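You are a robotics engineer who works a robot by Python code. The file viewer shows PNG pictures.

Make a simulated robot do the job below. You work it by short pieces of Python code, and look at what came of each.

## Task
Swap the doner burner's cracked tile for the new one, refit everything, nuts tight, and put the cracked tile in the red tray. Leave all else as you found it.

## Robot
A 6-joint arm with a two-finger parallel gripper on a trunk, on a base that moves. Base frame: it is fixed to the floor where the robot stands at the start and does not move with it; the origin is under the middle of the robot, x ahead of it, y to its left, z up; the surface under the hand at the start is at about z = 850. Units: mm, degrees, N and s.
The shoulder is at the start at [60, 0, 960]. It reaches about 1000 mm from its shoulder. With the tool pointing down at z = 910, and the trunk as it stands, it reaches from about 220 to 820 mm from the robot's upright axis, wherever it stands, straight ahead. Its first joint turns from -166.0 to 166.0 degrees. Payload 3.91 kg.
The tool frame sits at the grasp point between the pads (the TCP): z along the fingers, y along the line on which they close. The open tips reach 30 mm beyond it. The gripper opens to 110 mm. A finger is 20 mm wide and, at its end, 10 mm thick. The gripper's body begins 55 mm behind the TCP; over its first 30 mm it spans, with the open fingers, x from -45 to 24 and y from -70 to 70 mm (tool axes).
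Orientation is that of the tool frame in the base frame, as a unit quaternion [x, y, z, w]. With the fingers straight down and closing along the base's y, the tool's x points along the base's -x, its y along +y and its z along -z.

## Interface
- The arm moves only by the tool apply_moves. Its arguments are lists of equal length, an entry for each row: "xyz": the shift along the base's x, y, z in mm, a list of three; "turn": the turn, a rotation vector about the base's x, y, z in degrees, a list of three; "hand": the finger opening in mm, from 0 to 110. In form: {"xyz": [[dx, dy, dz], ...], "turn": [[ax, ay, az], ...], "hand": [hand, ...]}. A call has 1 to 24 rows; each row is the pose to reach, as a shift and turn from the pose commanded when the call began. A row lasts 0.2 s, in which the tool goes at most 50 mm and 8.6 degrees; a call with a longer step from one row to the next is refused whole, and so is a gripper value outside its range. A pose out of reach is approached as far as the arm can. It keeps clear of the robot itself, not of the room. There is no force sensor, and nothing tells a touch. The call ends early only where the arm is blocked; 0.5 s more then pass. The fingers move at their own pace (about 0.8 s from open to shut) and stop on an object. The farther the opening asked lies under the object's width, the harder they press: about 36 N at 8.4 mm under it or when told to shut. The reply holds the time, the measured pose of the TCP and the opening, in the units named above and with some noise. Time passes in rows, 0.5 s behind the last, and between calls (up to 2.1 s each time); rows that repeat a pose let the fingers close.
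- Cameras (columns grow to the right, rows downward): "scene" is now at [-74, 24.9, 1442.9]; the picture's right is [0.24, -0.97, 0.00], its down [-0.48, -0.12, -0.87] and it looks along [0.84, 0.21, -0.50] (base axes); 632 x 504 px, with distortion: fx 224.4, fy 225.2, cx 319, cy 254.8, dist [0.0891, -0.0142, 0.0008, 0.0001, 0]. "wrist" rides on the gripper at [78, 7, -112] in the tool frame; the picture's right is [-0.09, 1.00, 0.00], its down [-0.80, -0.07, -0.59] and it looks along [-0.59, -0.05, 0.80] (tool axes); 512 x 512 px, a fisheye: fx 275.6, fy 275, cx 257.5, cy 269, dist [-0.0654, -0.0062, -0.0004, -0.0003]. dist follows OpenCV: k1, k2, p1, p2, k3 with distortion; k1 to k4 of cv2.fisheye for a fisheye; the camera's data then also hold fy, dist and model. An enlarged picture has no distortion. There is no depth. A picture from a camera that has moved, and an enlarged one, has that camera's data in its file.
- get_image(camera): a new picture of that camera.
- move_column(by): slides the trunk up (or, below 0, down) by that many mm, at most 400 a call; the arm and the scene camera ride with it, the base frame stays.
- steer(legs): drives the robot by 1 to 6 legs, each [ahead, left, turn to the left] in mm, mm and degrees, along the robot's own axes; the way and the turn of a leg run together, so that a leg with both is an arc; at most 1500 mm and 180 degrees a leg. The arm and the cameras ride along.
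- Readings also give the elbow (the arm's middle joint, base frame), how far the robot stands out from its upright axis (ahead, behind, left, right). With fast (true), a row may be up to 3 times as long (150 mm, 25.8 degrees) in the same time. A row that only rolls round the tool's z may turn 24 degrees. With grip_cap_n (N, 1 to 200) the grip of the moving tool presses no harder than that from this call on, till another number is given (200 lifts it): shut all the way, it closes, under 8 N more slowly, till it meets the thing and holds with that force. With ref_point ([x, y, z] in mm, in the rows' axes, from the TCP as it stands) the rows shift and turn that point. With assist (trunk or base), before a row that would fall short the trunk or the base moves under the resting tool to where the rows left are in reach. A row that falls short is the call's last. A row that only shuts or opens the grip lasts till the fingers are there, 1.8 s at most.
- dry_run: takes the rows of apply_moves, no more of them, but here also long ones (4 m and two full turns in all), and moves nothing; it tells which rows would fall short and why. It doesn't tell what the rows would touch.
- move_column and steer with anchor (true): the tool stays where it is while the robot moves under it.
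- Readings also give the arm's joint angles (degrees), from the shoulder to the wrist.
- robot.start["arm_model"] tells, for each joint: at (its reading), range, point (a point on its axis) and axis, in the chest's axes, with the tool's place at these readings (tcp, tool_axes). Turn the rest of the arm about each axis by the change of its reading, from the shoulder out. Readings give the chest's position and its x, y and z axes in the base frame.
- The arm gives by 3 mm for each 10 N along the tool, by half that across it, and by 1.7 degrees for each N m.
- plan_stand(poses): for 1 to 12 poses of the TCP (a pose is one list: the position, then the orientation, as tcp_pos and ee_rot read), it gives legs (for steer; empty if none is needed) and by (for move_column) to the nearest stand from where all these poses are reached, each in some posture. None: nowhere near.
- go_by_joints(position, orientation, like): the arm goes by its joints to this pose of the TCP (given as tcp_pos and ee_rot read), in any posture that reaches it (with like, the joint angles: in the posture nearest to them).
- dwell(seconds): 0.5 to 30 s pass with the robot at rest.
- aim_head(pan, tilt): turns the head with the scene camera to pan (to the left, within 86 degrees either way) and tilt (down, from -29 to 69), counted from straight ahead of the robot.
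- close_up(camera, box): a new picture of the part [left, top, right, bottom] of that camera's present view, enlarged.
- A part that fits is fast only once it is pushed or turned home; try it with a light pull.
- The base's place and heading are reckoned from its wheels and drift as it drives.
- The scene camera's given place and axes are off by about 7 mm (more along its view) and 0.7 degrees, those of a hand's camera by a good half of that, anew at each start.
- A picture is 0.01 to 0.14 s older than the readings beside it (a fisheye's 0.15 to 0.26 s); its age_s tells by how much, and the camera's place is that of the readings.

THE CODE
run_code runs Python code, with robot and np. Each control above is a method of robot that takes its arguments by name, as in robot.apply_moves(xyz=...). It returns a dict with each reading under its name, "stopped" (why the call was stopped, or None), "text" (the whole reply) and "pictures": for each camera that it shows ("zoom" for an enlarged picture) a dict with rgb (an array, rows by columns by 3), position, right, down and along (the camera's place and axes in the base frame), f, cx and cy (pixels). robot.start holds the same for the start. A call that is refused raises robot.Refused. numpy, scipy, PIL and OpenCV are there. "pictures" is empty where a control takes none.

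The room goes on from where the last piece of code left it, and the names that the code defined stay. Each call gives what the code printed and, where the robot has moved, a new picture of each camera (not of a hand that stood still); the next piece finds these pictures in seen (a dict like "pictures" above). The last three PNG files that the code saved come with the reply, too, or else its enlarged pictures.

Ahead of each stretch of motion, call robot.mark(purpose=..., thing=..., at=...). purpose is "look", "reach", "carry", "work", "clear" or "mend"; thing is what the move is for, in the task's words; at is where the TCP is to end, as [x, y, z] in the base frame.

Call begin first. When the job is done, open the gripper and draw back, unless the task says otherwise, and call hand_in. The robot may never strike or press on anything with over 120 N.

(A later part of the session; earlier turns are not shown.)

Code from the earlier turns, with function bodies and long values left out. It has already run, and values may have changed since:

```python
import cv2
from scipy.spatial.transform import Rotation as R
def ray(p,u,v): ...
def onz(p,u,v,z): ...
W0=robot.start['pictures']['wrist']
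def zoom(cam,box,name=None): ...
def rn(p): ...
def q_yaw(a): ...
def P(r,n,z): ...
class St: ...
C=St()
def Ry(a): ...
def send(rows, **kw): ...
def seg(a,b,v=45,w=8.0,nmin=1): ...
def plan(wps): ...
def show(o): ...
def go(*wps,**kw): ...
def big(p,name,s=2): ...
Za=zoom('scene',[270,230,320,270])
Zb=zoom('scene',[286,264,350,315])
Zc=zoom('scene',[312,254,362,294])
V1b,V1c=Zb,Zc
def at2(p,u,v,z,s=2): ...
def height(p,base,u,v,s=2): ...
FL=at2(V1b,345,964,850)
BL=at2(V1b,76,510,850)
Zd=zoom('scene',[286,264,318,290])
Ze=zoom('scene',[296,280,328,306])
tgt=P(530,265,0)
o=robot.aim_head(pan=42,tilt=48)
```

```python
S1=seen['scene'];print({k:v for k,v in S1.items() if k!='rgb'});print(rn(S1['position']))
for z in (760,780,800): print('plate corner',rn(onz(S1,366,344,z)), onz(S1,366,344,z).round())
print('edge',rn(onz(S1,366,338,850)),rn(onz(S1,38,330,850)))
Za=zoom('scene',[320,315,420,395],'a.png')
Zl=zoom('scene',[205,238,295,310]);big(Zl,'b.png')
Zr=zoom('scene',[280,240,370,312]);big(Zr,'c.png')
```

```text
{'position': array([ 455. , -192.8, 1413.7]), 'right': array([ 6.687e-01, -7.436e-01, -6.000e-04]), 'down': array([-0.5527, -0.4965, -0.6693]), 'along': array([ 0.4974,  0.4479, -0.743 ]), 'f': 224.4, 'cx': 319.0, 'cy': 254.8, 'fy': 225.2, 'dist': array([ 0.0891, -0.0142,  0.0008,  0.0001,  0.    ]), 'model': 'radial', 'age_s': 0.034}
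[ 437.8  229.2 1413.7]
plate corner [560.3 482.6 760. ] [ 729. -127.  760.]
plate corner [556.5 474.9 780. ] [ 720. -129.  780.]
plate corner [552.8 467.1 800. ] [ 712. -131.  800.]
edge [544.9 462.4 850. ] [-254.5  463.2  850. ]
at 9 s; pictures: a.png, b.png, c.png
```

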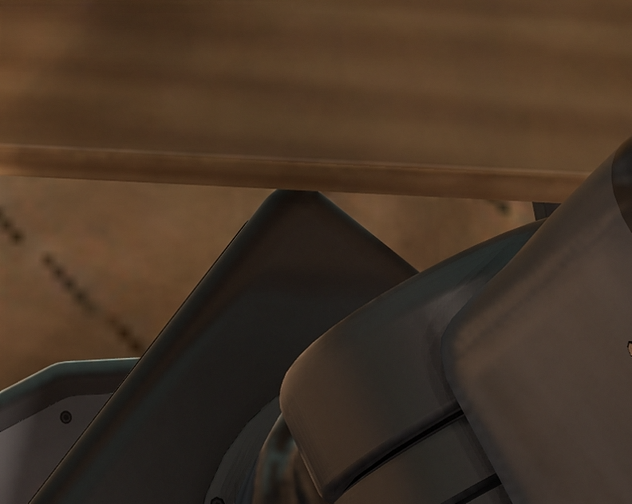

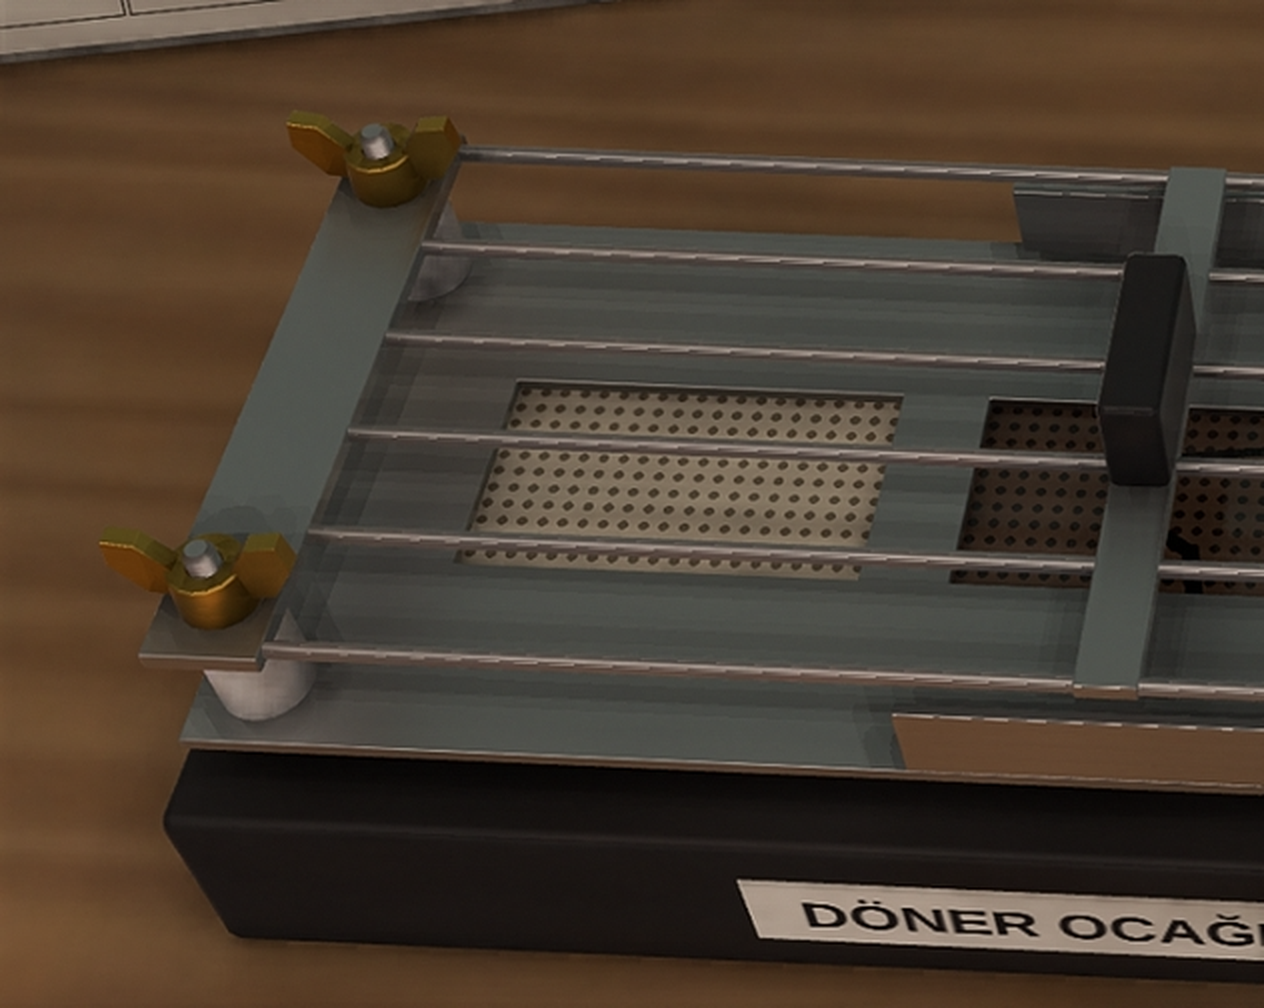

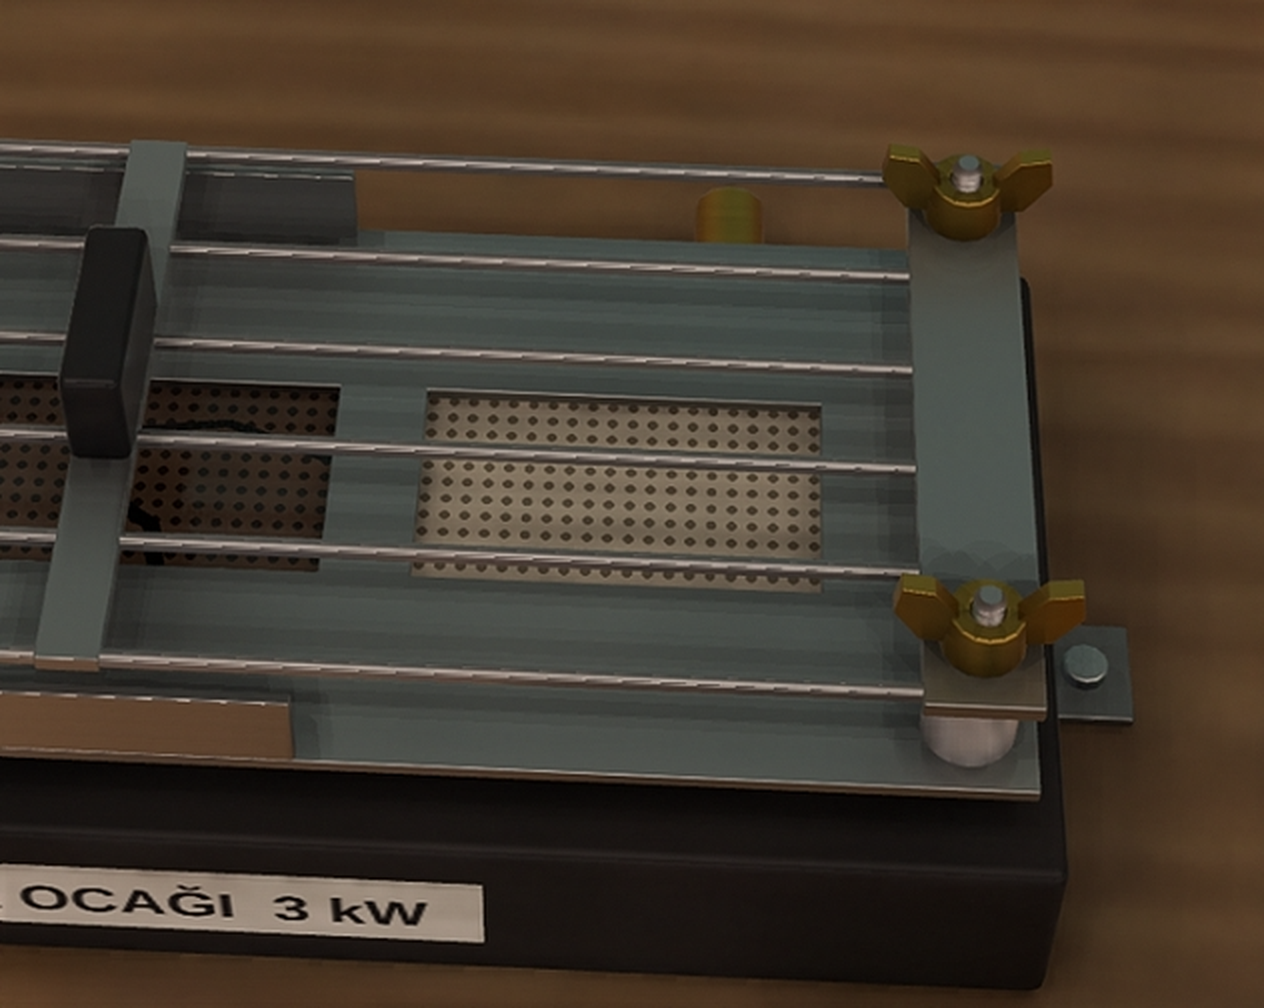

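```python
V2l,V2r=Zl,Zr
st={'FL':at2(V2l,196,549,953),'BL':at2(V2l,373,132,953),'BR':at2(V2r,968,163,953),'FR':at2(V2r,990,595,953)}
for k,v in st.items(): print(k,rn(v))
print('base',rn(at2(V2l,233,936,850)),rn(at2(V2r,1043,991,850)))
print('frame',rn(at2(V2l,180,738,910)),rn(at2(V2r,1040,792,910)))
print('guard',rn(at2(V2l,139,655,938)),rn(at2(V2l,261,658,938)),rn(at2(V2r,925,706,938)),rn(at2(V2r,1047,709,938)))
hb=at2(V2r,100,457,938);print('handle',rn(hb),height(V2r,hb,92,381));
for uv in [(62,379),(120,381),(88,226),(146,228)]: print(rn(at2(V2r,*uv,963)))
print('wings',rn(at2(V2r,897,600,951)),rn(at2(V2r,1086,606,951)))
for uv in [(179,244),(303,232)]: print('card',rn(onz(S1,*uv,850)))
for uv in [(150,144),(296,140)]: print('card top',[rn(onz(S1,*uv,z)) for z in (1050,1080)])
Zt=zoom('scene',[340,175,440,255]);big(Zt,'a.png');V2t=Zt
C.p=np.array([929.9,-478.2,1062.3]);C.R=Ry(0.1)
def dry(p,r_):
    o=robot.dry_run(xyz=[[float(x) for x in p-C.p]],turn=[[float(x) for x in (r_*C.R.inv()).as_rotvec(degrees=True)]],hand=[50]);return o['text']
print(dry(P(807,1021,880),Ry(39.4)))
```

```text
FL [172.2 557.3 953. ]
BL [172.7 661.2 953. ]
BR [501.6 659.9 953. ]
FR [500.9 555.7 953. ]
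base [152.6 536.8 850. ] [520.8 534.6 850. ]
frame [159.3 544.6 910. ] [513.8 542.5 910. ]
guard [161.3 544.2 938. ] [183.5 544.5 938. ] [490.3 541.8 938. ] [511.9 542.2 938. ]
handle [336.3 590.6 938. ] 960.5944994421664
[332.2 589.1 963. ]
[342.9 589.1 963. ]
[331.6 626.6 963. ]
[342.8 626.6 963. ]
wings [484.7 555.3 951. ] [518.  555.5 951. ]
card [-66.8 765.2 850. ]
card [350.2 847.4 850. ]
card top [array([-202.7, 1059.7, 1050. ]), array([-149.9,  991.2, 1080. ])]
card top [array([ 306.9, 1150. , 1050. ]), array([ 317.7, 1074. , 1080. ])]
every row is in reach
at 9 s; pictures: scene, wrist, a.png
```

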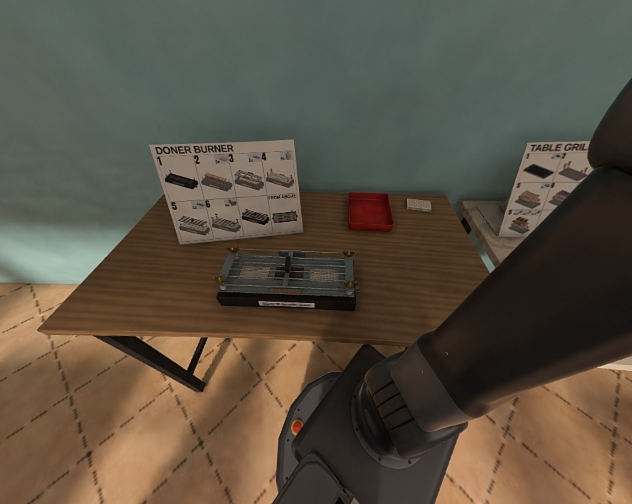

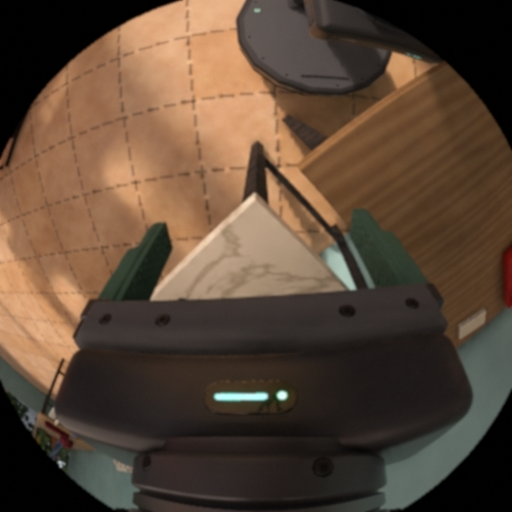

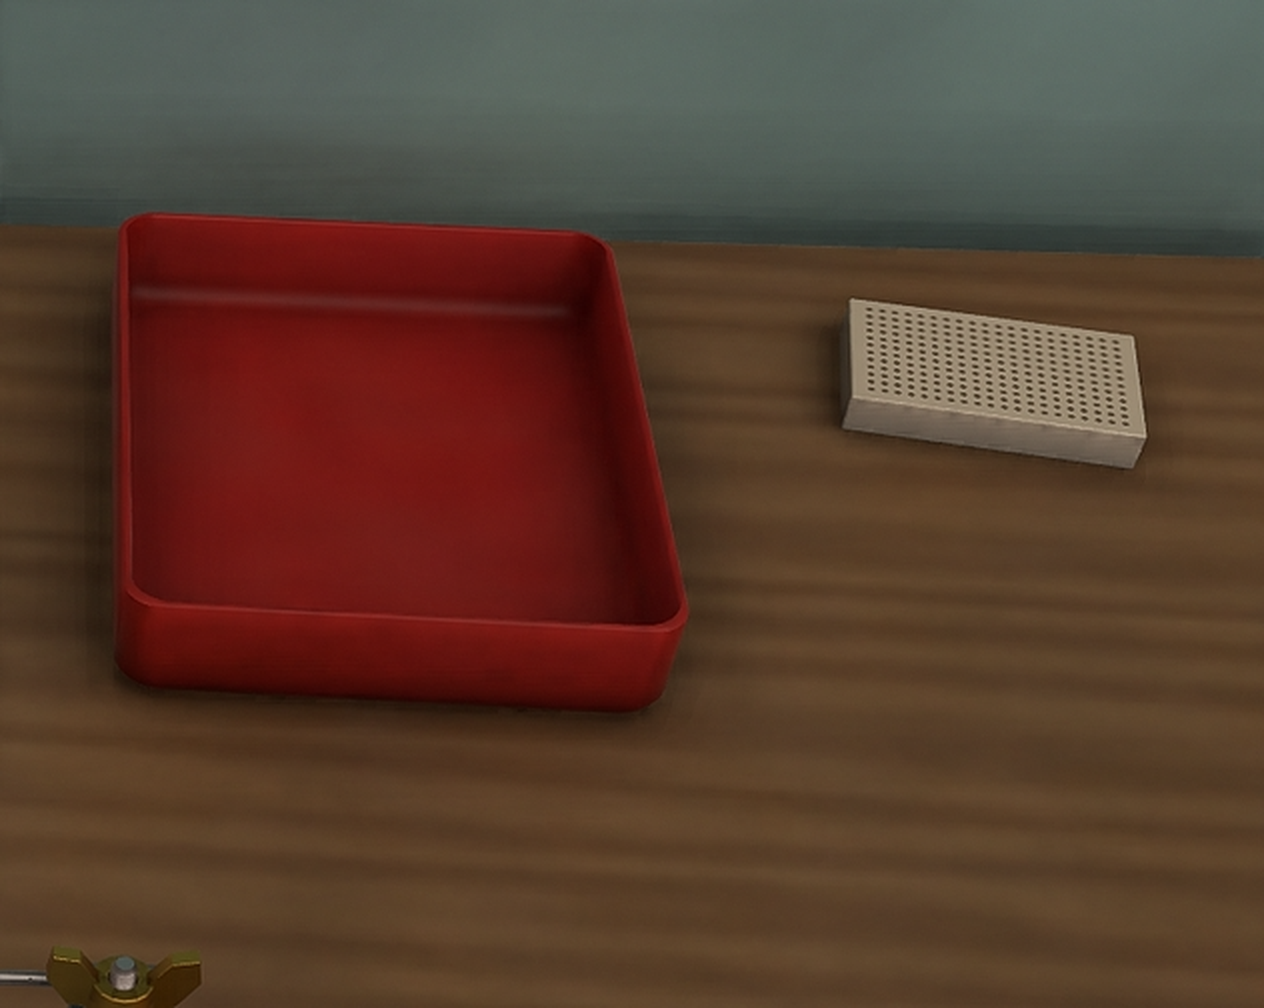

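```python
Fa=zoom('wrist',[115,205,195,285]);big(Fa,'a.png')
Fb=zoom('wrist',[335,195,415,275]);big(Fb,'b.png')
print({k:v for k,v in Fa.items() if k!='rgb'});print({k:v for k,v in Fb.items() if k!='rgb'})
print({k:v for k,v in seen['wrist'].items() if k!='rgb'})
```

```text
{'position': array([ 850.3, -471.5, 1172.2]), 'right': array([ 0.0887,  0.9961, -0.0011]), 'down': array([ 0.8012, -0.0707,  0.5943]), 'along': array([ 0.5918, -0.0536, -0.8043]), 'f': 1400.5, 'cx': 836.4, 'cy': 398.5, 'age_s': 0.254}
{'position': array([ 850.3, -471.5, 1172.2]), 'right': array([ 0.0887,  0.9961, -0.0011]), 'down': array([ 0.8012, -0.0707,  0.5943]), 'along': array([ 0.5918, -0.0536, -0.8043]), 'f': 1287.3, 'cx': -374.2, 'cy': 448.0, 'age_s': 0.254}
{'position': array([ 850.3, -471.5, 1172.2]), 'right': array([ 0.0887,  0.9961, -0.0011]), 'down': array([ 0.8012, -0.0707,  0.5943]), 'along': array([ 0.5918, -0.0536, -0.8043]), 'f': 275.6, 'cx': 257.5, 'cy': 269.0, 'fy': 275.0, 'dist': array([-0.0654, -0.0062, -0.0004, -0.0003]), 'model': 'fisheye', 'age_s': 0.254}
at 9 s; pictures: a.png, b.png
```

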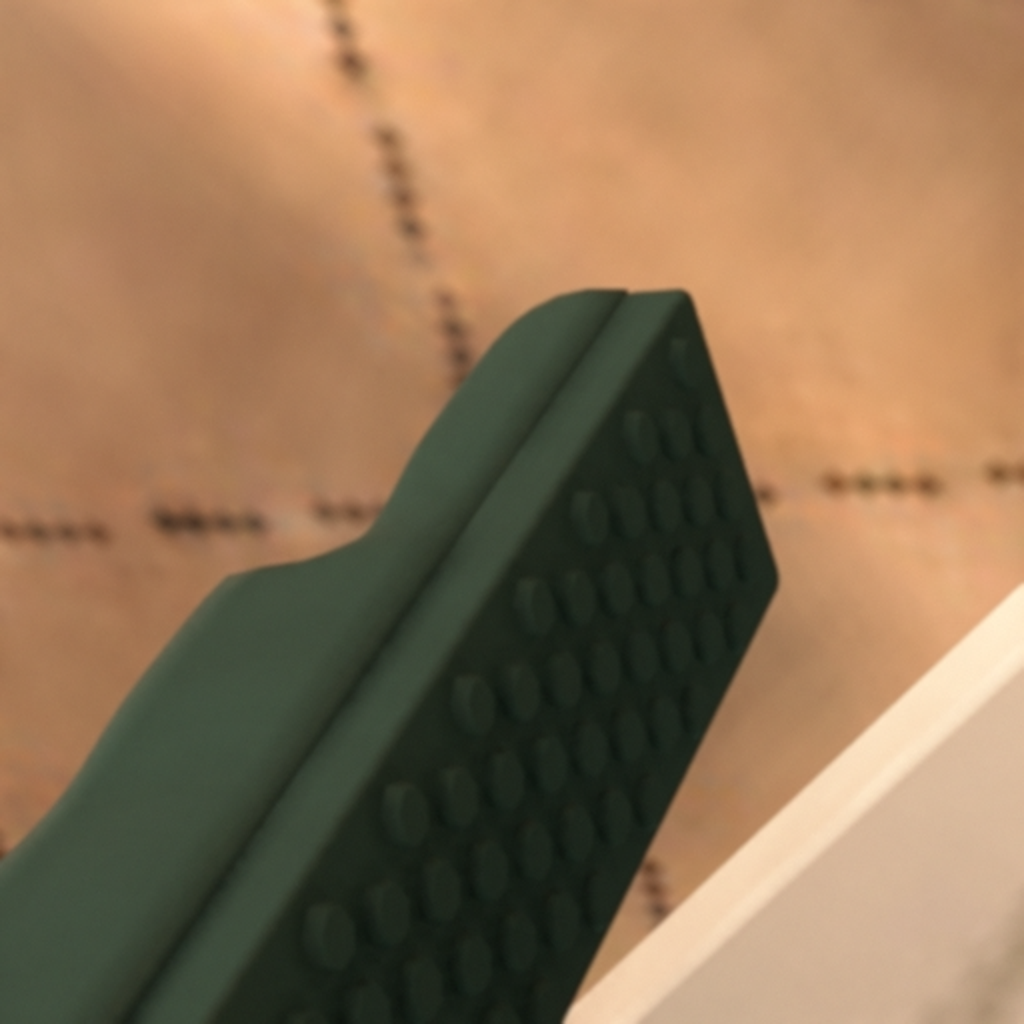

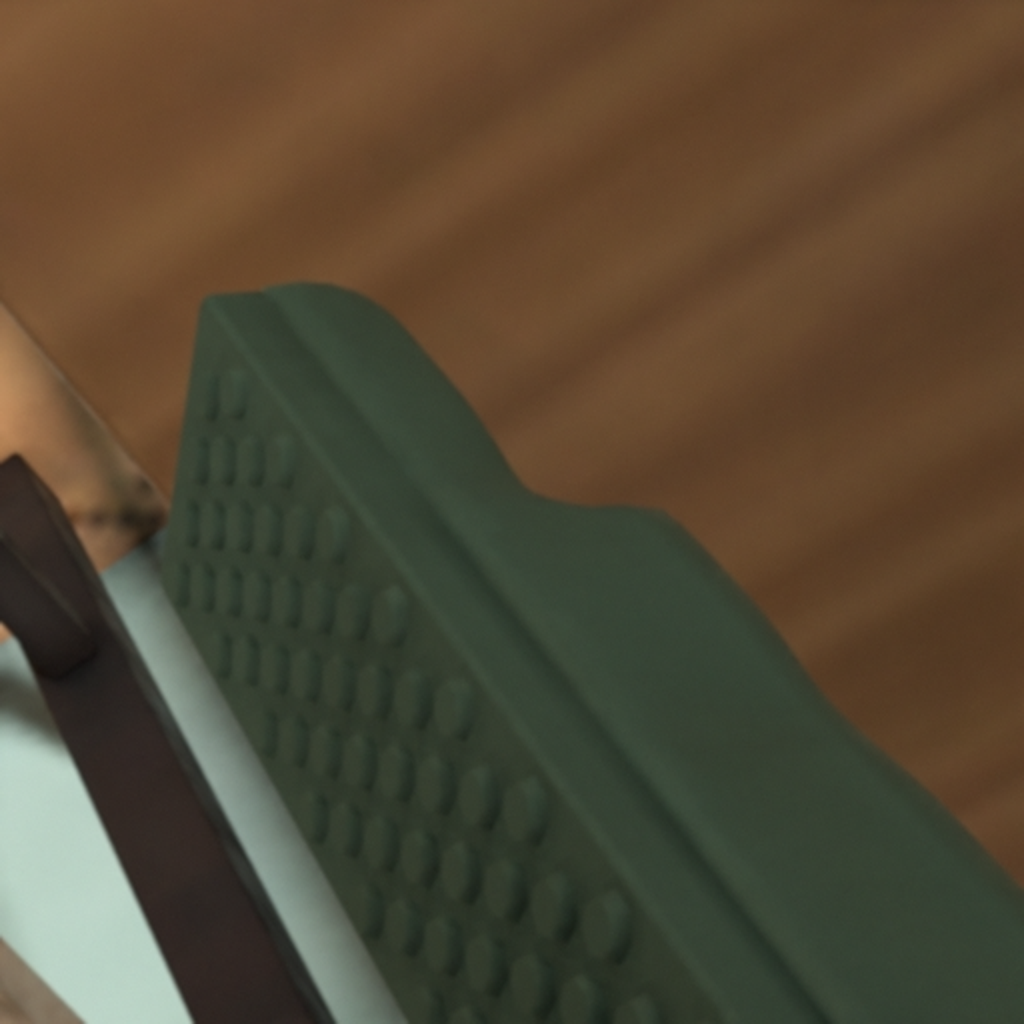

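```python
def camxy(p,u,v,s=2):
    u=(u+.5)/s-.5;v=(v+.5)/s-.5
    return np.array([(u-p['cx'])/p['f'],(v-p['cy'])/p['f']])
FOBS=[(camxy(Fa,690,289),(+1,-1),109.9),(camxy(Fa,779,583),(-1,-1),109.9),(camxy(Fb,204,297),(+1,+1),109.9),(camxy(Fb,162,573),(-1,+1),109.9)]
def proj(p,X):
    d=np.array(X)-p['position'];c=np.array([d@p['right'],d@p['down'],d@p['along']])
    if 'dist' in p:
        K=np.array([[p['f'],0,p['cx']],[0,p['fy'],p['cy']],[0,0,1.]])
        if p['model']=='fisheye': return cv2.fisheye.projectPoints(c.reshape(1,1,3),np.zeros(3),np.zeros(3),K,np.array(p['dist']))[0].ravel()
        return cv2.projectPoints(c.reshape(1,1,3),np.zeros(3),np.zeros(3),K,np.array(p['dist']))[0].ravel()
    return np.array([p['cx']+p['f']*c[0]/c[2],p['cy']+p['f']*c[1]/c[2]])
def look(cam,X,half,name=None,s=2):
    p=robot.get_image(camera=cam)['pictures'][cam];u,v=proj(p,X);H,W=p['rgb'].shape[:2]
    hw,hh=half*W/H,half
    u=np.clip(u,hw,W-hw);v=np.clip(v,hh,H-hh)
    z=zoom(cam,[u-hw,v-hh,u+hw,v+hh]);z['read']=C.last;z['cmd']=(C.p.copy(),C.R)
    if name: big(z,name,s)
    return z
def camtool(z):
    o=z['read'];Rt=R.from_quat(o['ee_rot'])
    return Rt.inv().apply(z['position']-np.array(o['tcp_pos'])).round(1)
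Y0=39.4
robot.mark(purpose='reach',thing='front right wing nut',at=P(501,556,970).tolist())
o=go(dict(p=P(820,530,1062),R=Ry(-15),h=90),dict(p=P(660,590,1055),R=Ry(-35),h=66),dict(p=P(530,580,1045),R=Ry(Y0-90),h=46,v=38))
A1=look('wrist',st['FR'],45,'a.png');print(camtool(A1))
A2=look('wrist',st['BR'],45,'b.png');print(camtool(A2))
print(o['text'])
```

```text
t 11.9 tcp [ 527.7  580.8 1045.1] cmd [ 530.  580. 1045.] rot err [0.2 0.1 0. ] w 46.1 J [-66.4, -4.2, 0.0, 108.1, 0.2, 76.1, 116.9] stop None
[  78.3    6.  -110.4]
[  78.3    6.  -110.4]
time: 11.9
tcp_pos: [783.7, -39.1, 1045.1]
ee_rot: [0.427, 0.904, 0.001, -0.001]
width: 46.1
joint angles: [-66.4, -4.2, 0.0, 108.1, 0.2, 76.1, 116.9]
elbow: [587.7, -323.2, 1385.1]
joints allow a turn about the tool's z of: [50.0, -290.0]
trunk travel left (down, up): [-375.0, 165.0]
robot x, y, heading: [563.1, -251.0, 0.1]
stands out: [280.0, 280.0, 299.0, 280.0]
chest position: [561.8, -248.6, 959.9]
chest axes: [[1.0, -0.0003, 0.0003], [0.0003, 1.0, -0.0003], [-0.0003, 0.0003, 1.0]]
head pan, tilt: [42.0, 48.0]
at 12 s; pictures: scene, wrist, a.png, b.png
```

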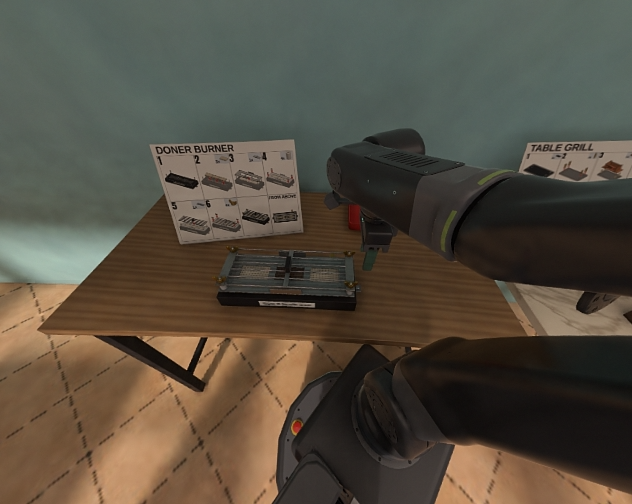

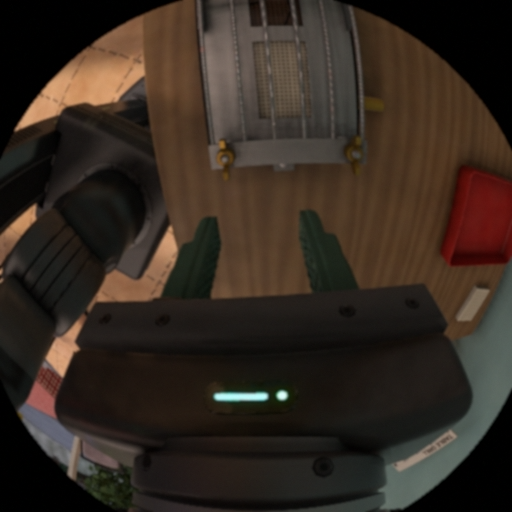

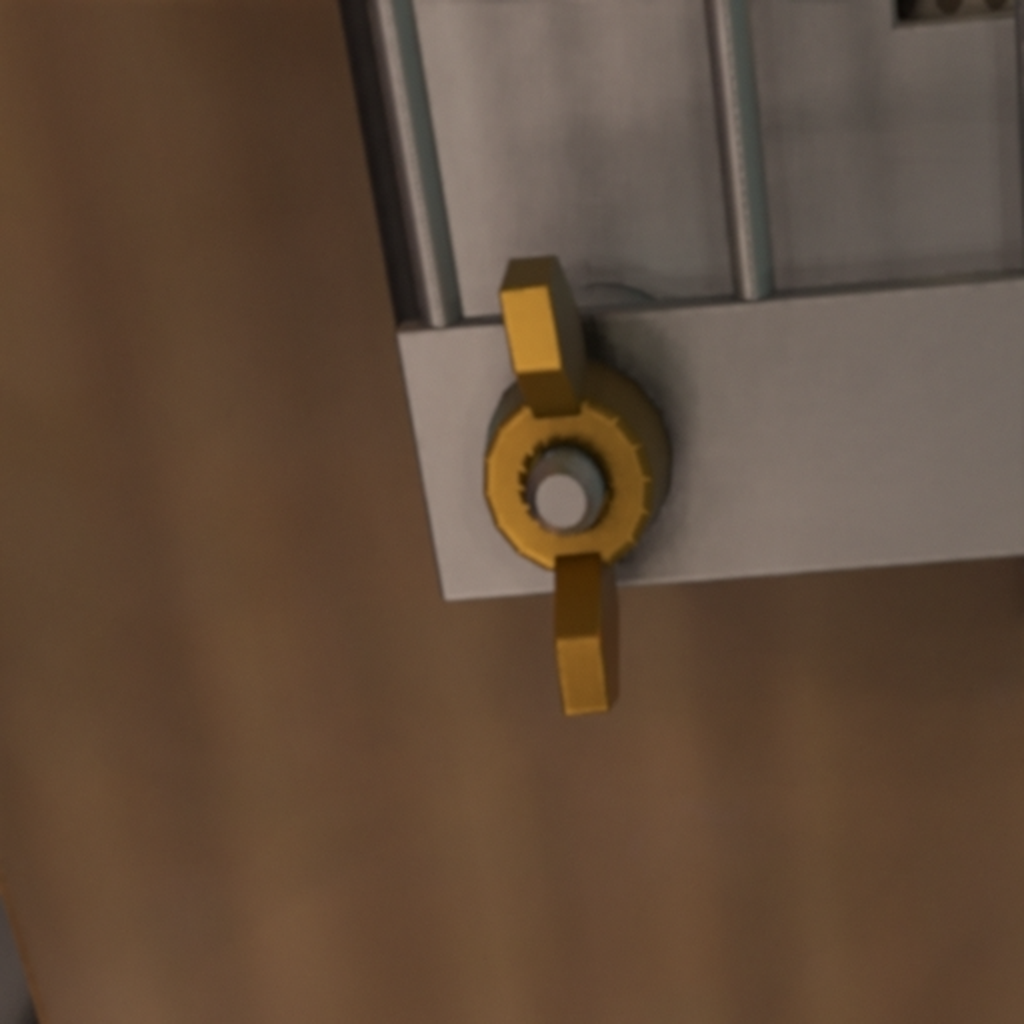

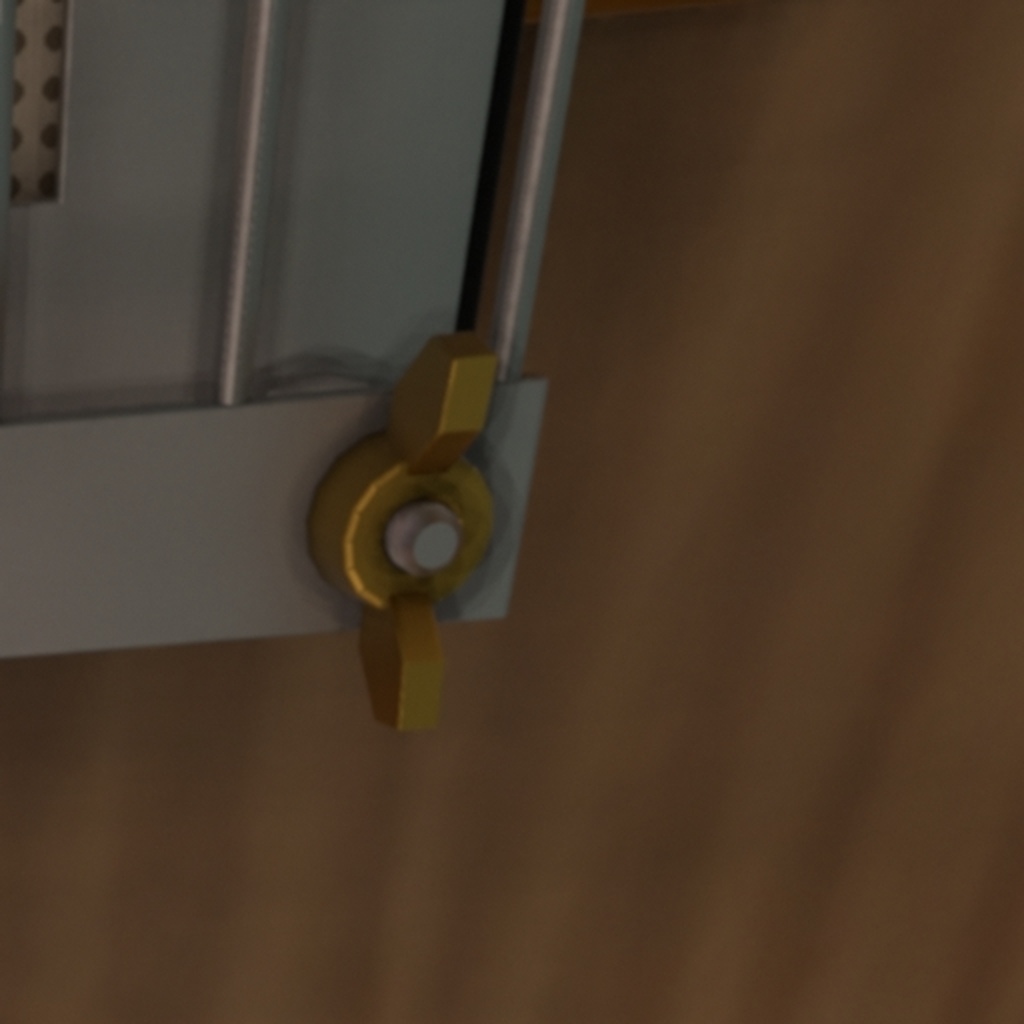

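```python
Fc=zoom('wrist',[195,190,325,320]);big(Fc,'a.png')
H1=look('scene',np.array(C.last['tcp_pos'])+[0,0,-10],22,'b.png')
print(A1['position']-np.array(C.last['tcp_pos']))
print(rn(at2(A1,560,500,953)),rn(at2(A2,436,546,953)))
```

```text
[-45.   64.  110.6]
[495.4 557.5 953. ] [496.5 660.5 953. ]
at 12 s; pictures: a.png, b.png
```

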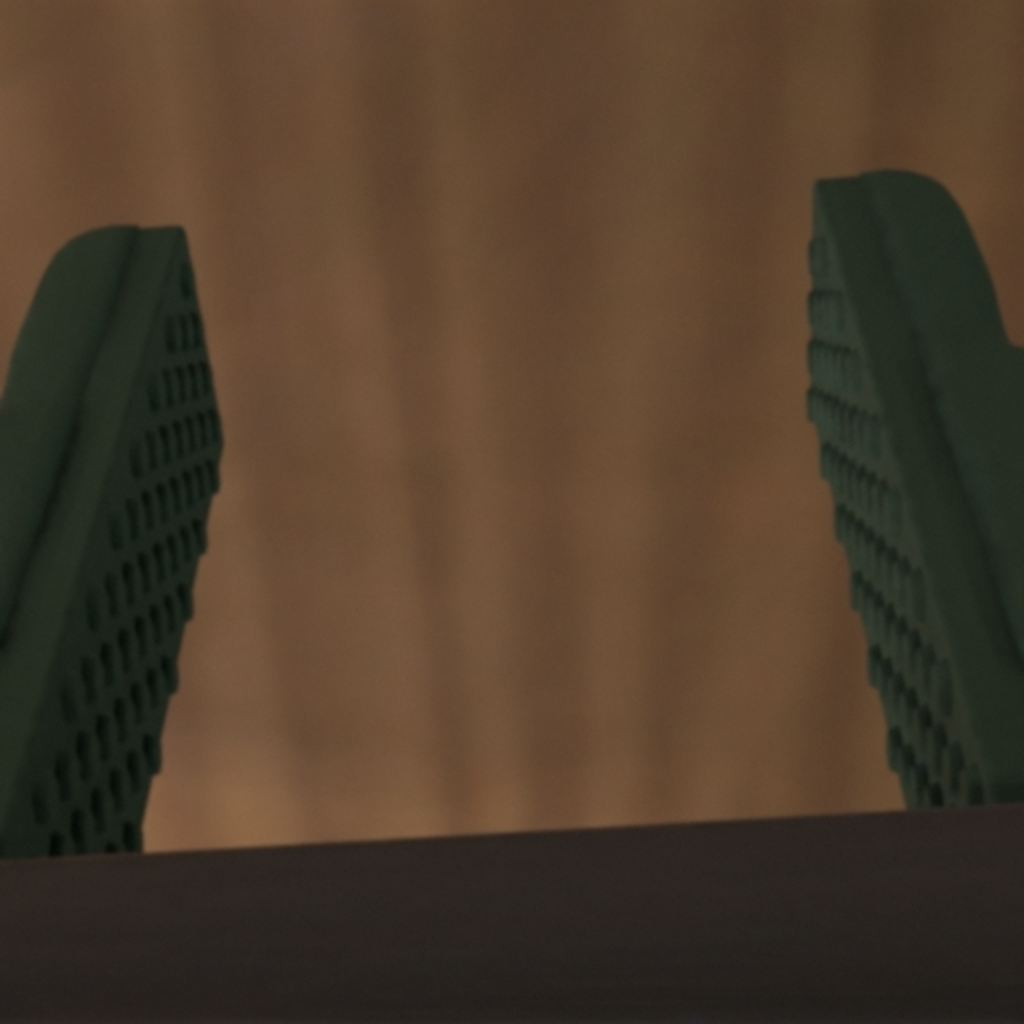

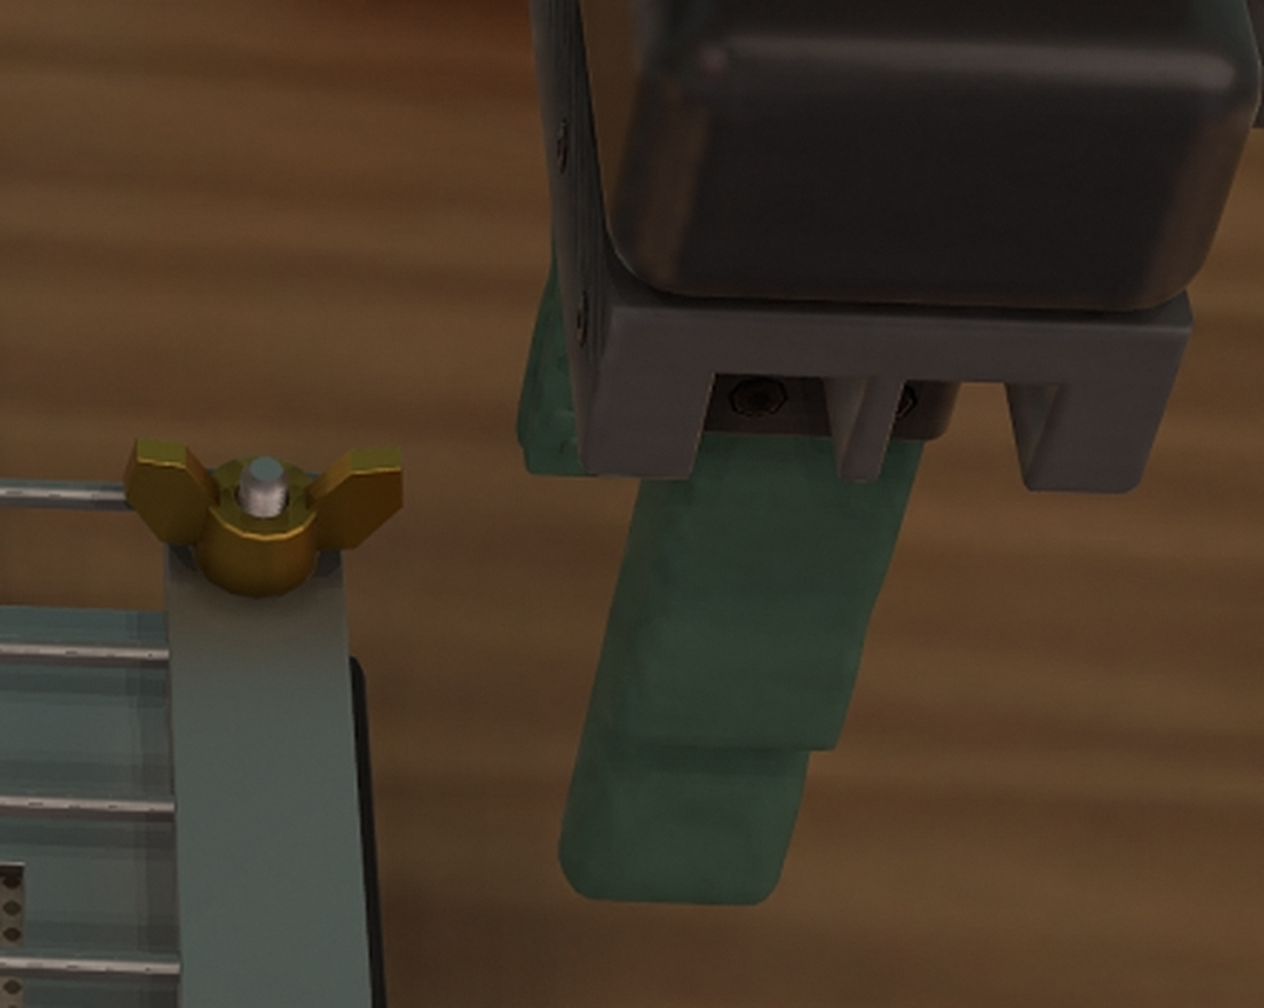

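```python
from scipy.optimize import least_squares
FOBS+=[(camxy(Fc,184,226),(+1,-1),46.1),(camxy(Fc,225,443),(-1,-1),46.1),(camxy(Fc,815,180),(+1,+1),46.1)]
def camR(p): 
    return R.from_matrix(np.array([p['right'],p['down'],p['along']]).T)
NR=R.from_rotvec(np.mean([(R.from_quat(q).inv()*camR(p)).as_rotvec() for q,p in [([0,1,-0.001,0],W0),([0,1,0,-0.0007],Fa),([0.427,0.904,0.001,-0.001],A1)]],0))
NP=np.array([78,7,-112.])
print(NR.as_matrix().T.round(3))
def toolpose(p):
    Rt=camR(p)*NR.inv();return np.array(p['position'])-Rt.apply(NP),Rt
OBS=[]  # (name, pic, xy)
def add(name,p,u,v,s=2): OBS.append((name,p,camxy(p,u,v,s)))
add('FR',A1,560,500);add('BR',A2,436,546)
add('gFRo',A1,444,600);add('gFRi',A1,398,333);add('gBRo',A2,507,616);add('gBRi',A2,546,378)
CAL=np.zeros(6)
def truecam(p,cal=None):
    cal=CAL if cal is None else cal
    t,Rt=toolpose(p);return t+Rt.apply(NP+cal[:3]),Rt*NR*R.from_rotvec(cal[3:6],degrees=True)
def tool2xy(X,cal):
    c=(NR*R.from_rotvec(cal[3:6],degrees=True)).inv().apply(np.array(X)-NP-cal[:3]);return c[:2]/c[2]
def fres(x):
    res=[]
    for xy,(sx,sy),w in FOBS: res+=list((tool2xy([sx*x[6],sy*(w/2+x[7]),x[8]],x)-xy)/0.001)
    return np.r_[res,x[:3]/2.5,x[3:6]/0.3,(x[6]-9.5)/1,(x[7]-0.3)/0.5,(x[8]-30)/0.5]
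s=least_squares(fres,np.r_[np.zeros(6),9.5,0.3,30]);print(s.x.round(2),s.fun.round(1));CAL=s.x[:6]
def wat(p,u,v,z,s=2):
    o,Rc=truecam(p);d=Rc.apply(np.r_[camxy(p,u,v,s),1]);return o+d*(z-o[2])/d[2]
print(rn(wat(A1,560,500,953)),rn(wat(A2,436,546,953)),rn(toolpose(A1)[0]))
```

```text
[[-0.088  0.996  0.001]
 [-0.8   -0.07  -0.595]
 [-0.593 -0.053  0.803]]
[-2.53 -1.83 -0.41 -0.06  0.2  -0.32  9.5   0.67 30.02] [-0.5  1.4  0.6 -0.8  0.  -1.3  0.1  1.5  0.3  0.4 -0.3 -0.8 -0.3 -0.2
 -1.  -0.7 -0.2 -0.2  0.7 -1.1  0.   0.7  0. ]
[498.5 555.8 953. ] [498.8 659.  953. ] [ 527.5  579.7 1043.6]
at 12 s; pictures: none, as the robot has not moved
```

```python
o=go(dict(p=P(501,556,1000),v=25))
B1=look('wrist',P(498.5,555.8,950),45,'a.png')
B2=look('wrist',P(498.8,659,950),45,'b.png')
print(rn(toolpose(B1)[0]),(toolpose(B1)[1]*C.R.inv()).as_rotvec(degrees=True).round(2))
H2=look('scene',P(500,556,960),22,'c.png')
```

```text
t 13.0 tcp [499.3 555.8 997.5] cmd [ 501.  556. 1000.] rot err [-0.2 -0.1  0. ] w 46.1 J [-75.2, -3.3, 0.0, 115.7, 0.0, 67.7, 125.8] stop None
[498.  554.7 996. ] [-0.    0.01 -0.03]
at 13 s; pictures: scene, wrist, a.png, b.png, c.png
```

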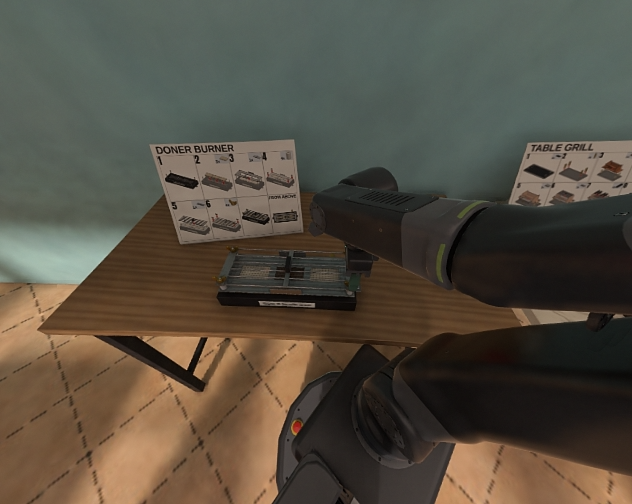

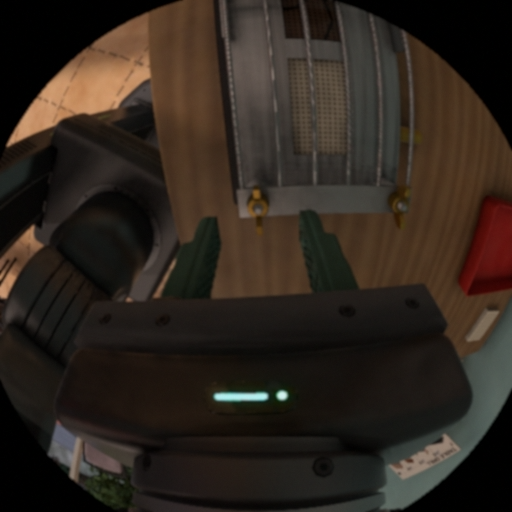

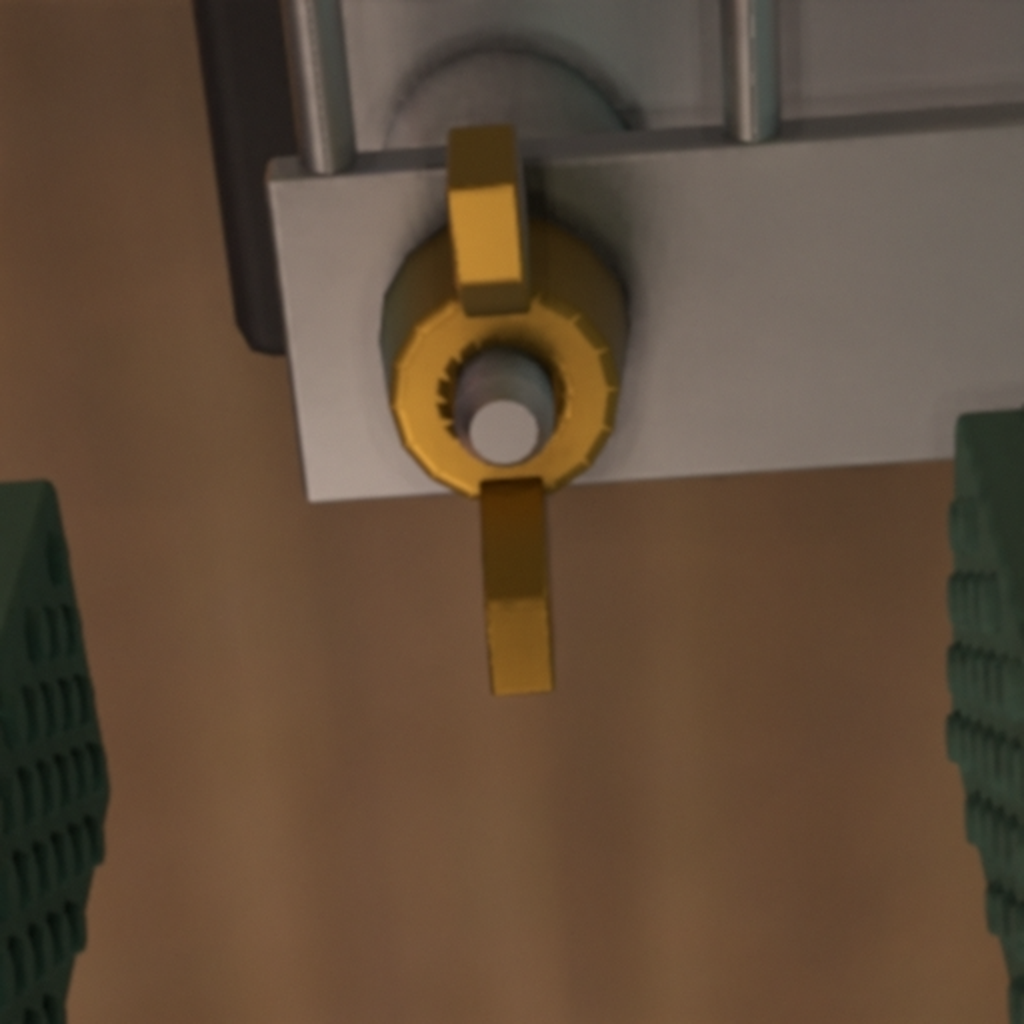

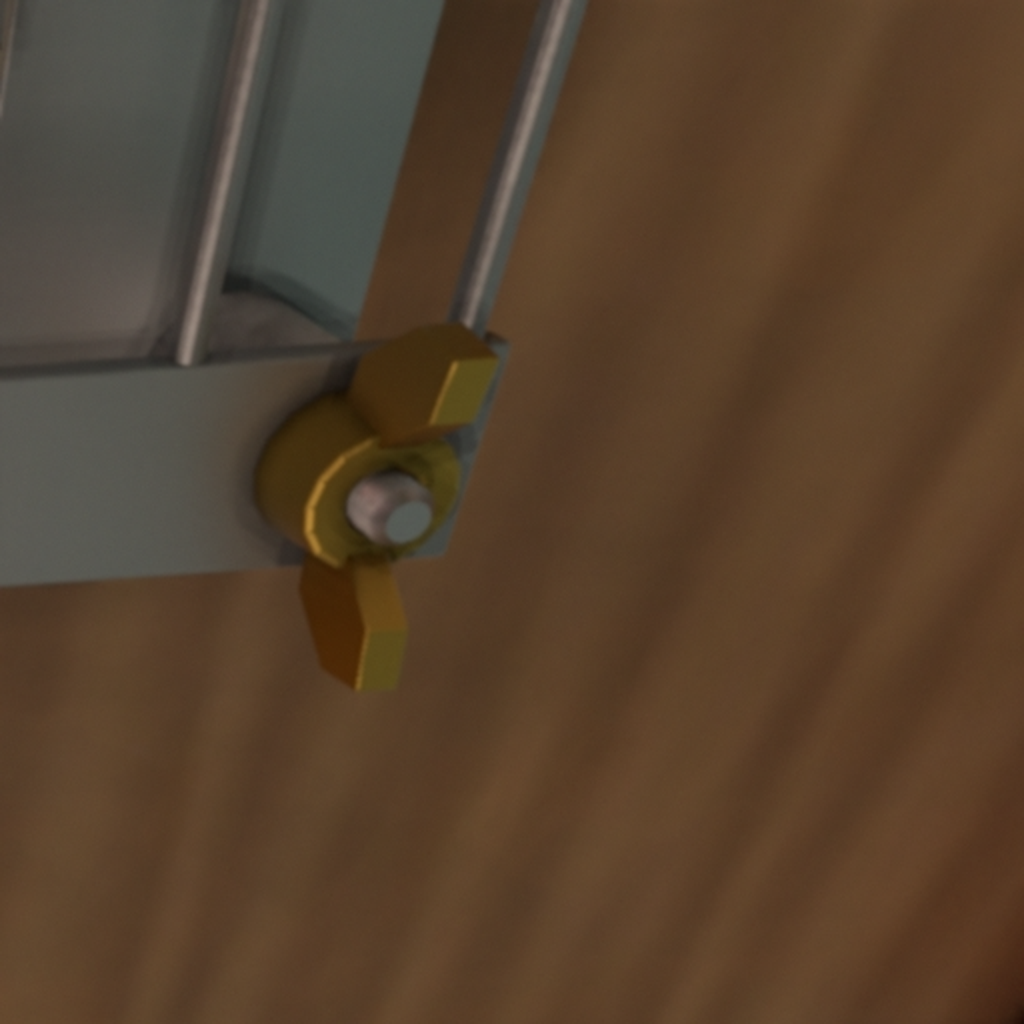

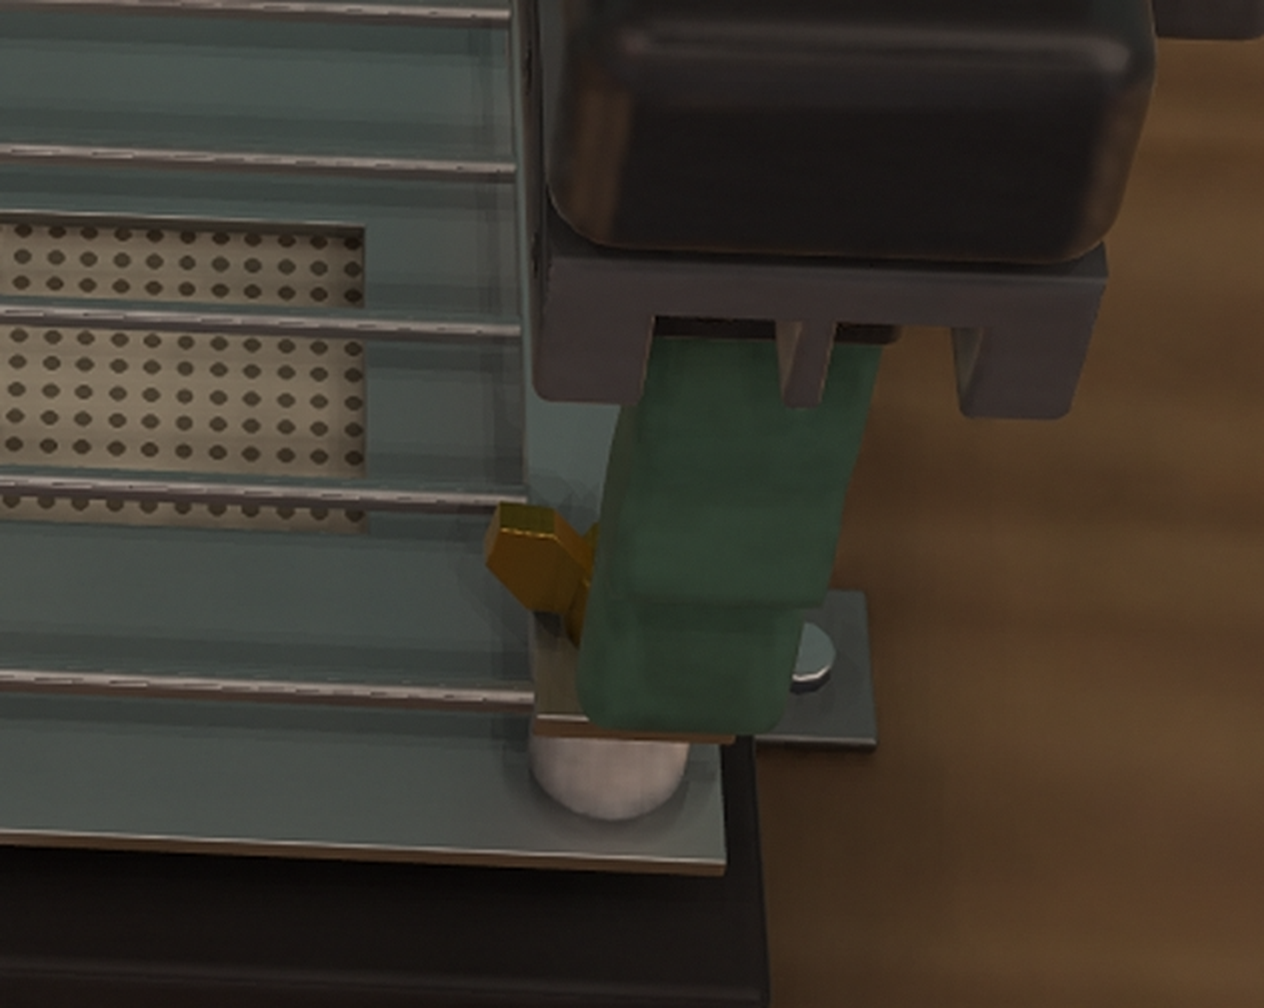

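```python
add('FR',B1,504,432);add('BR',B2,409,522)
add('gFRo',B1,308,502);add('gFRi',B1,268,180);add('gBRo',B2,444,553);add('gBRi',B2,510,344)
PTS={}
def tri(name):
    A=np.zeros((3,3));b=np.zeros(3)
    for n_,p,xy in OBS:
        if n_==name:
            o,Rc=truecam(p);d=Rc.apply(np.r_[xy,1]);d/=np.linalg.norm(d);M=np.eye(3)-np.outer(d,d);A+=M;b+=M@o
    return np.linalg.solve(A,b)
FX=s.x.copy()
def BA(sig=0.3,verbose=True):
    global CAL,FX
    names=sorted({n_ for n_,_,_ in OBS if sum(m==n_ for m,_,_ in OBS)>1})
    keys=sorted({tuple(p['position']) for n_,p,_ in OBS if n_ in names})
    tp={id(p):toolpose(p) for _,p,_ in OBS}
    x0=np.r_[FX,np.ravel([tri(n_) for n_ in names]),np.zeros(3*len(keys))]
    def f(x):
        res=list(fres(x[:9]));Rc0=NR*R.from_rotvec(x[3:6],degrees=True);k0=9+3*len(names)
        for n_,p,xy in OBS:
            if n_ not in names: continue
            X=x[9+3*names.index(n_):][:3];t,Rt=tp[id(p)];t=t+x[k0+3*keys.index(tuple(p['position'])):][:3]
            c=Rc0.inv().apply(Rt.inv().apply(X-t)-NP-x[:3]);res+=list((c[:2]/c[2]-xy)/0.001)
        return np.r_[res,x[k0:]/sig]
    s_=least_squares(f,x0);CAL=s_.x[:6];FX=s_.x[:9]
    J=s_.jac;sd=np.sqrt(np.diag(np.linalg.inv(J.T@J)))
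    for i,n_ in enumerate(names):
        PTS[n_]=s_.x[9+3*i:12+3*i]
        if verbose: print(n_,rn(PTS[n_]),sd[9+3*i:12+3*i].round(1))
    print('cal',FX.round(2),'rms',np.sqrt(np.mean(s_.fun**2)).round(2),'max',np.abs(s_.fun).max().round(1))
    return s_
for n_ in ['FR','BR','gFRo','gFRi','gBRo','gBRi']: print(n_,rn(tri(n_)))
s_=BA()
```

```text
FR [502.8 553.3 933.1]
BR [502.8 665.8 934.9]
gFRo [514.9 538.3 915.9]
gFRi [491.6 538.4 915.1]
gBRo [514.6 681.  918.1]
gBRi [490.9 679.9 919.8]
BR [502.8 666.1 934.7] [1.1 0.4 1.9]
FR [502.7 553.4 933.2] [0.5 0.7 2.1]
gBRi [490.9 680.3 919.5] [1.1 0.5 2. ]
gBRo [514.6 681.3 917.9] [1.3 0.5 2. ]
gFRi [491.5 538.5 915.2] [0.4 0.8 2.4]
gFRo [514.7 538.4 916.1] [0.5 0.9 2.3]
cal [-2.680e+00 -2.070e+00 -5.100e-01  1.000e-02  2.700e-01 -2.900e-01
  9.500e+00  6.700e-01  3.002e+01] rms 0.53 max 1.5
at 13 s; pictures: none, as the robot has not moved
```

```python
B3=look('wrist',P(498.5,555.8,950),45,'a.png')
print(rn(toolpose(B3)[0]),(toolpose(B3)[1]*C.R.inv()).as_rotvec(degrees=True).round(2),B3['age_s'],B1['age_s'],B3['cx'],B1['cx'],B3['cy'],B1['cy'])
for p in (A1,A2,B1,B2,B3): print(rn(toolpose(p)[0]),p['age_s'],p['f'])
def shift(a,b):
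    g=lambda p:cv2.cvtColor(p['rgb'],cv2.COLOR_RGB2GRAY).astype(np.float32)
    return cv2.phaseCorrelate(g(a),g(b))
print(shift(B1,B3))
```

```text
[498.  554.7 996. ] [-0.    0.01 -0.03] 0.252 0.252 247.1 247.1 527.6 527.6
[ 527.5  579.7 1043.6] 0.246 1212.5
[ 527.5  579.7 1043.6] 0.246 1006.8
[498.  554.7 996. ] 0.252 1470.3
[498.  554.7 996. ] 0.252 904.2
[498.  554.7 996. ] 0.252 1470.3
((0.008270568389974642, -0.0033421443820884633), 1.1348221499938518)
at 13 s; pictures: a.png
```

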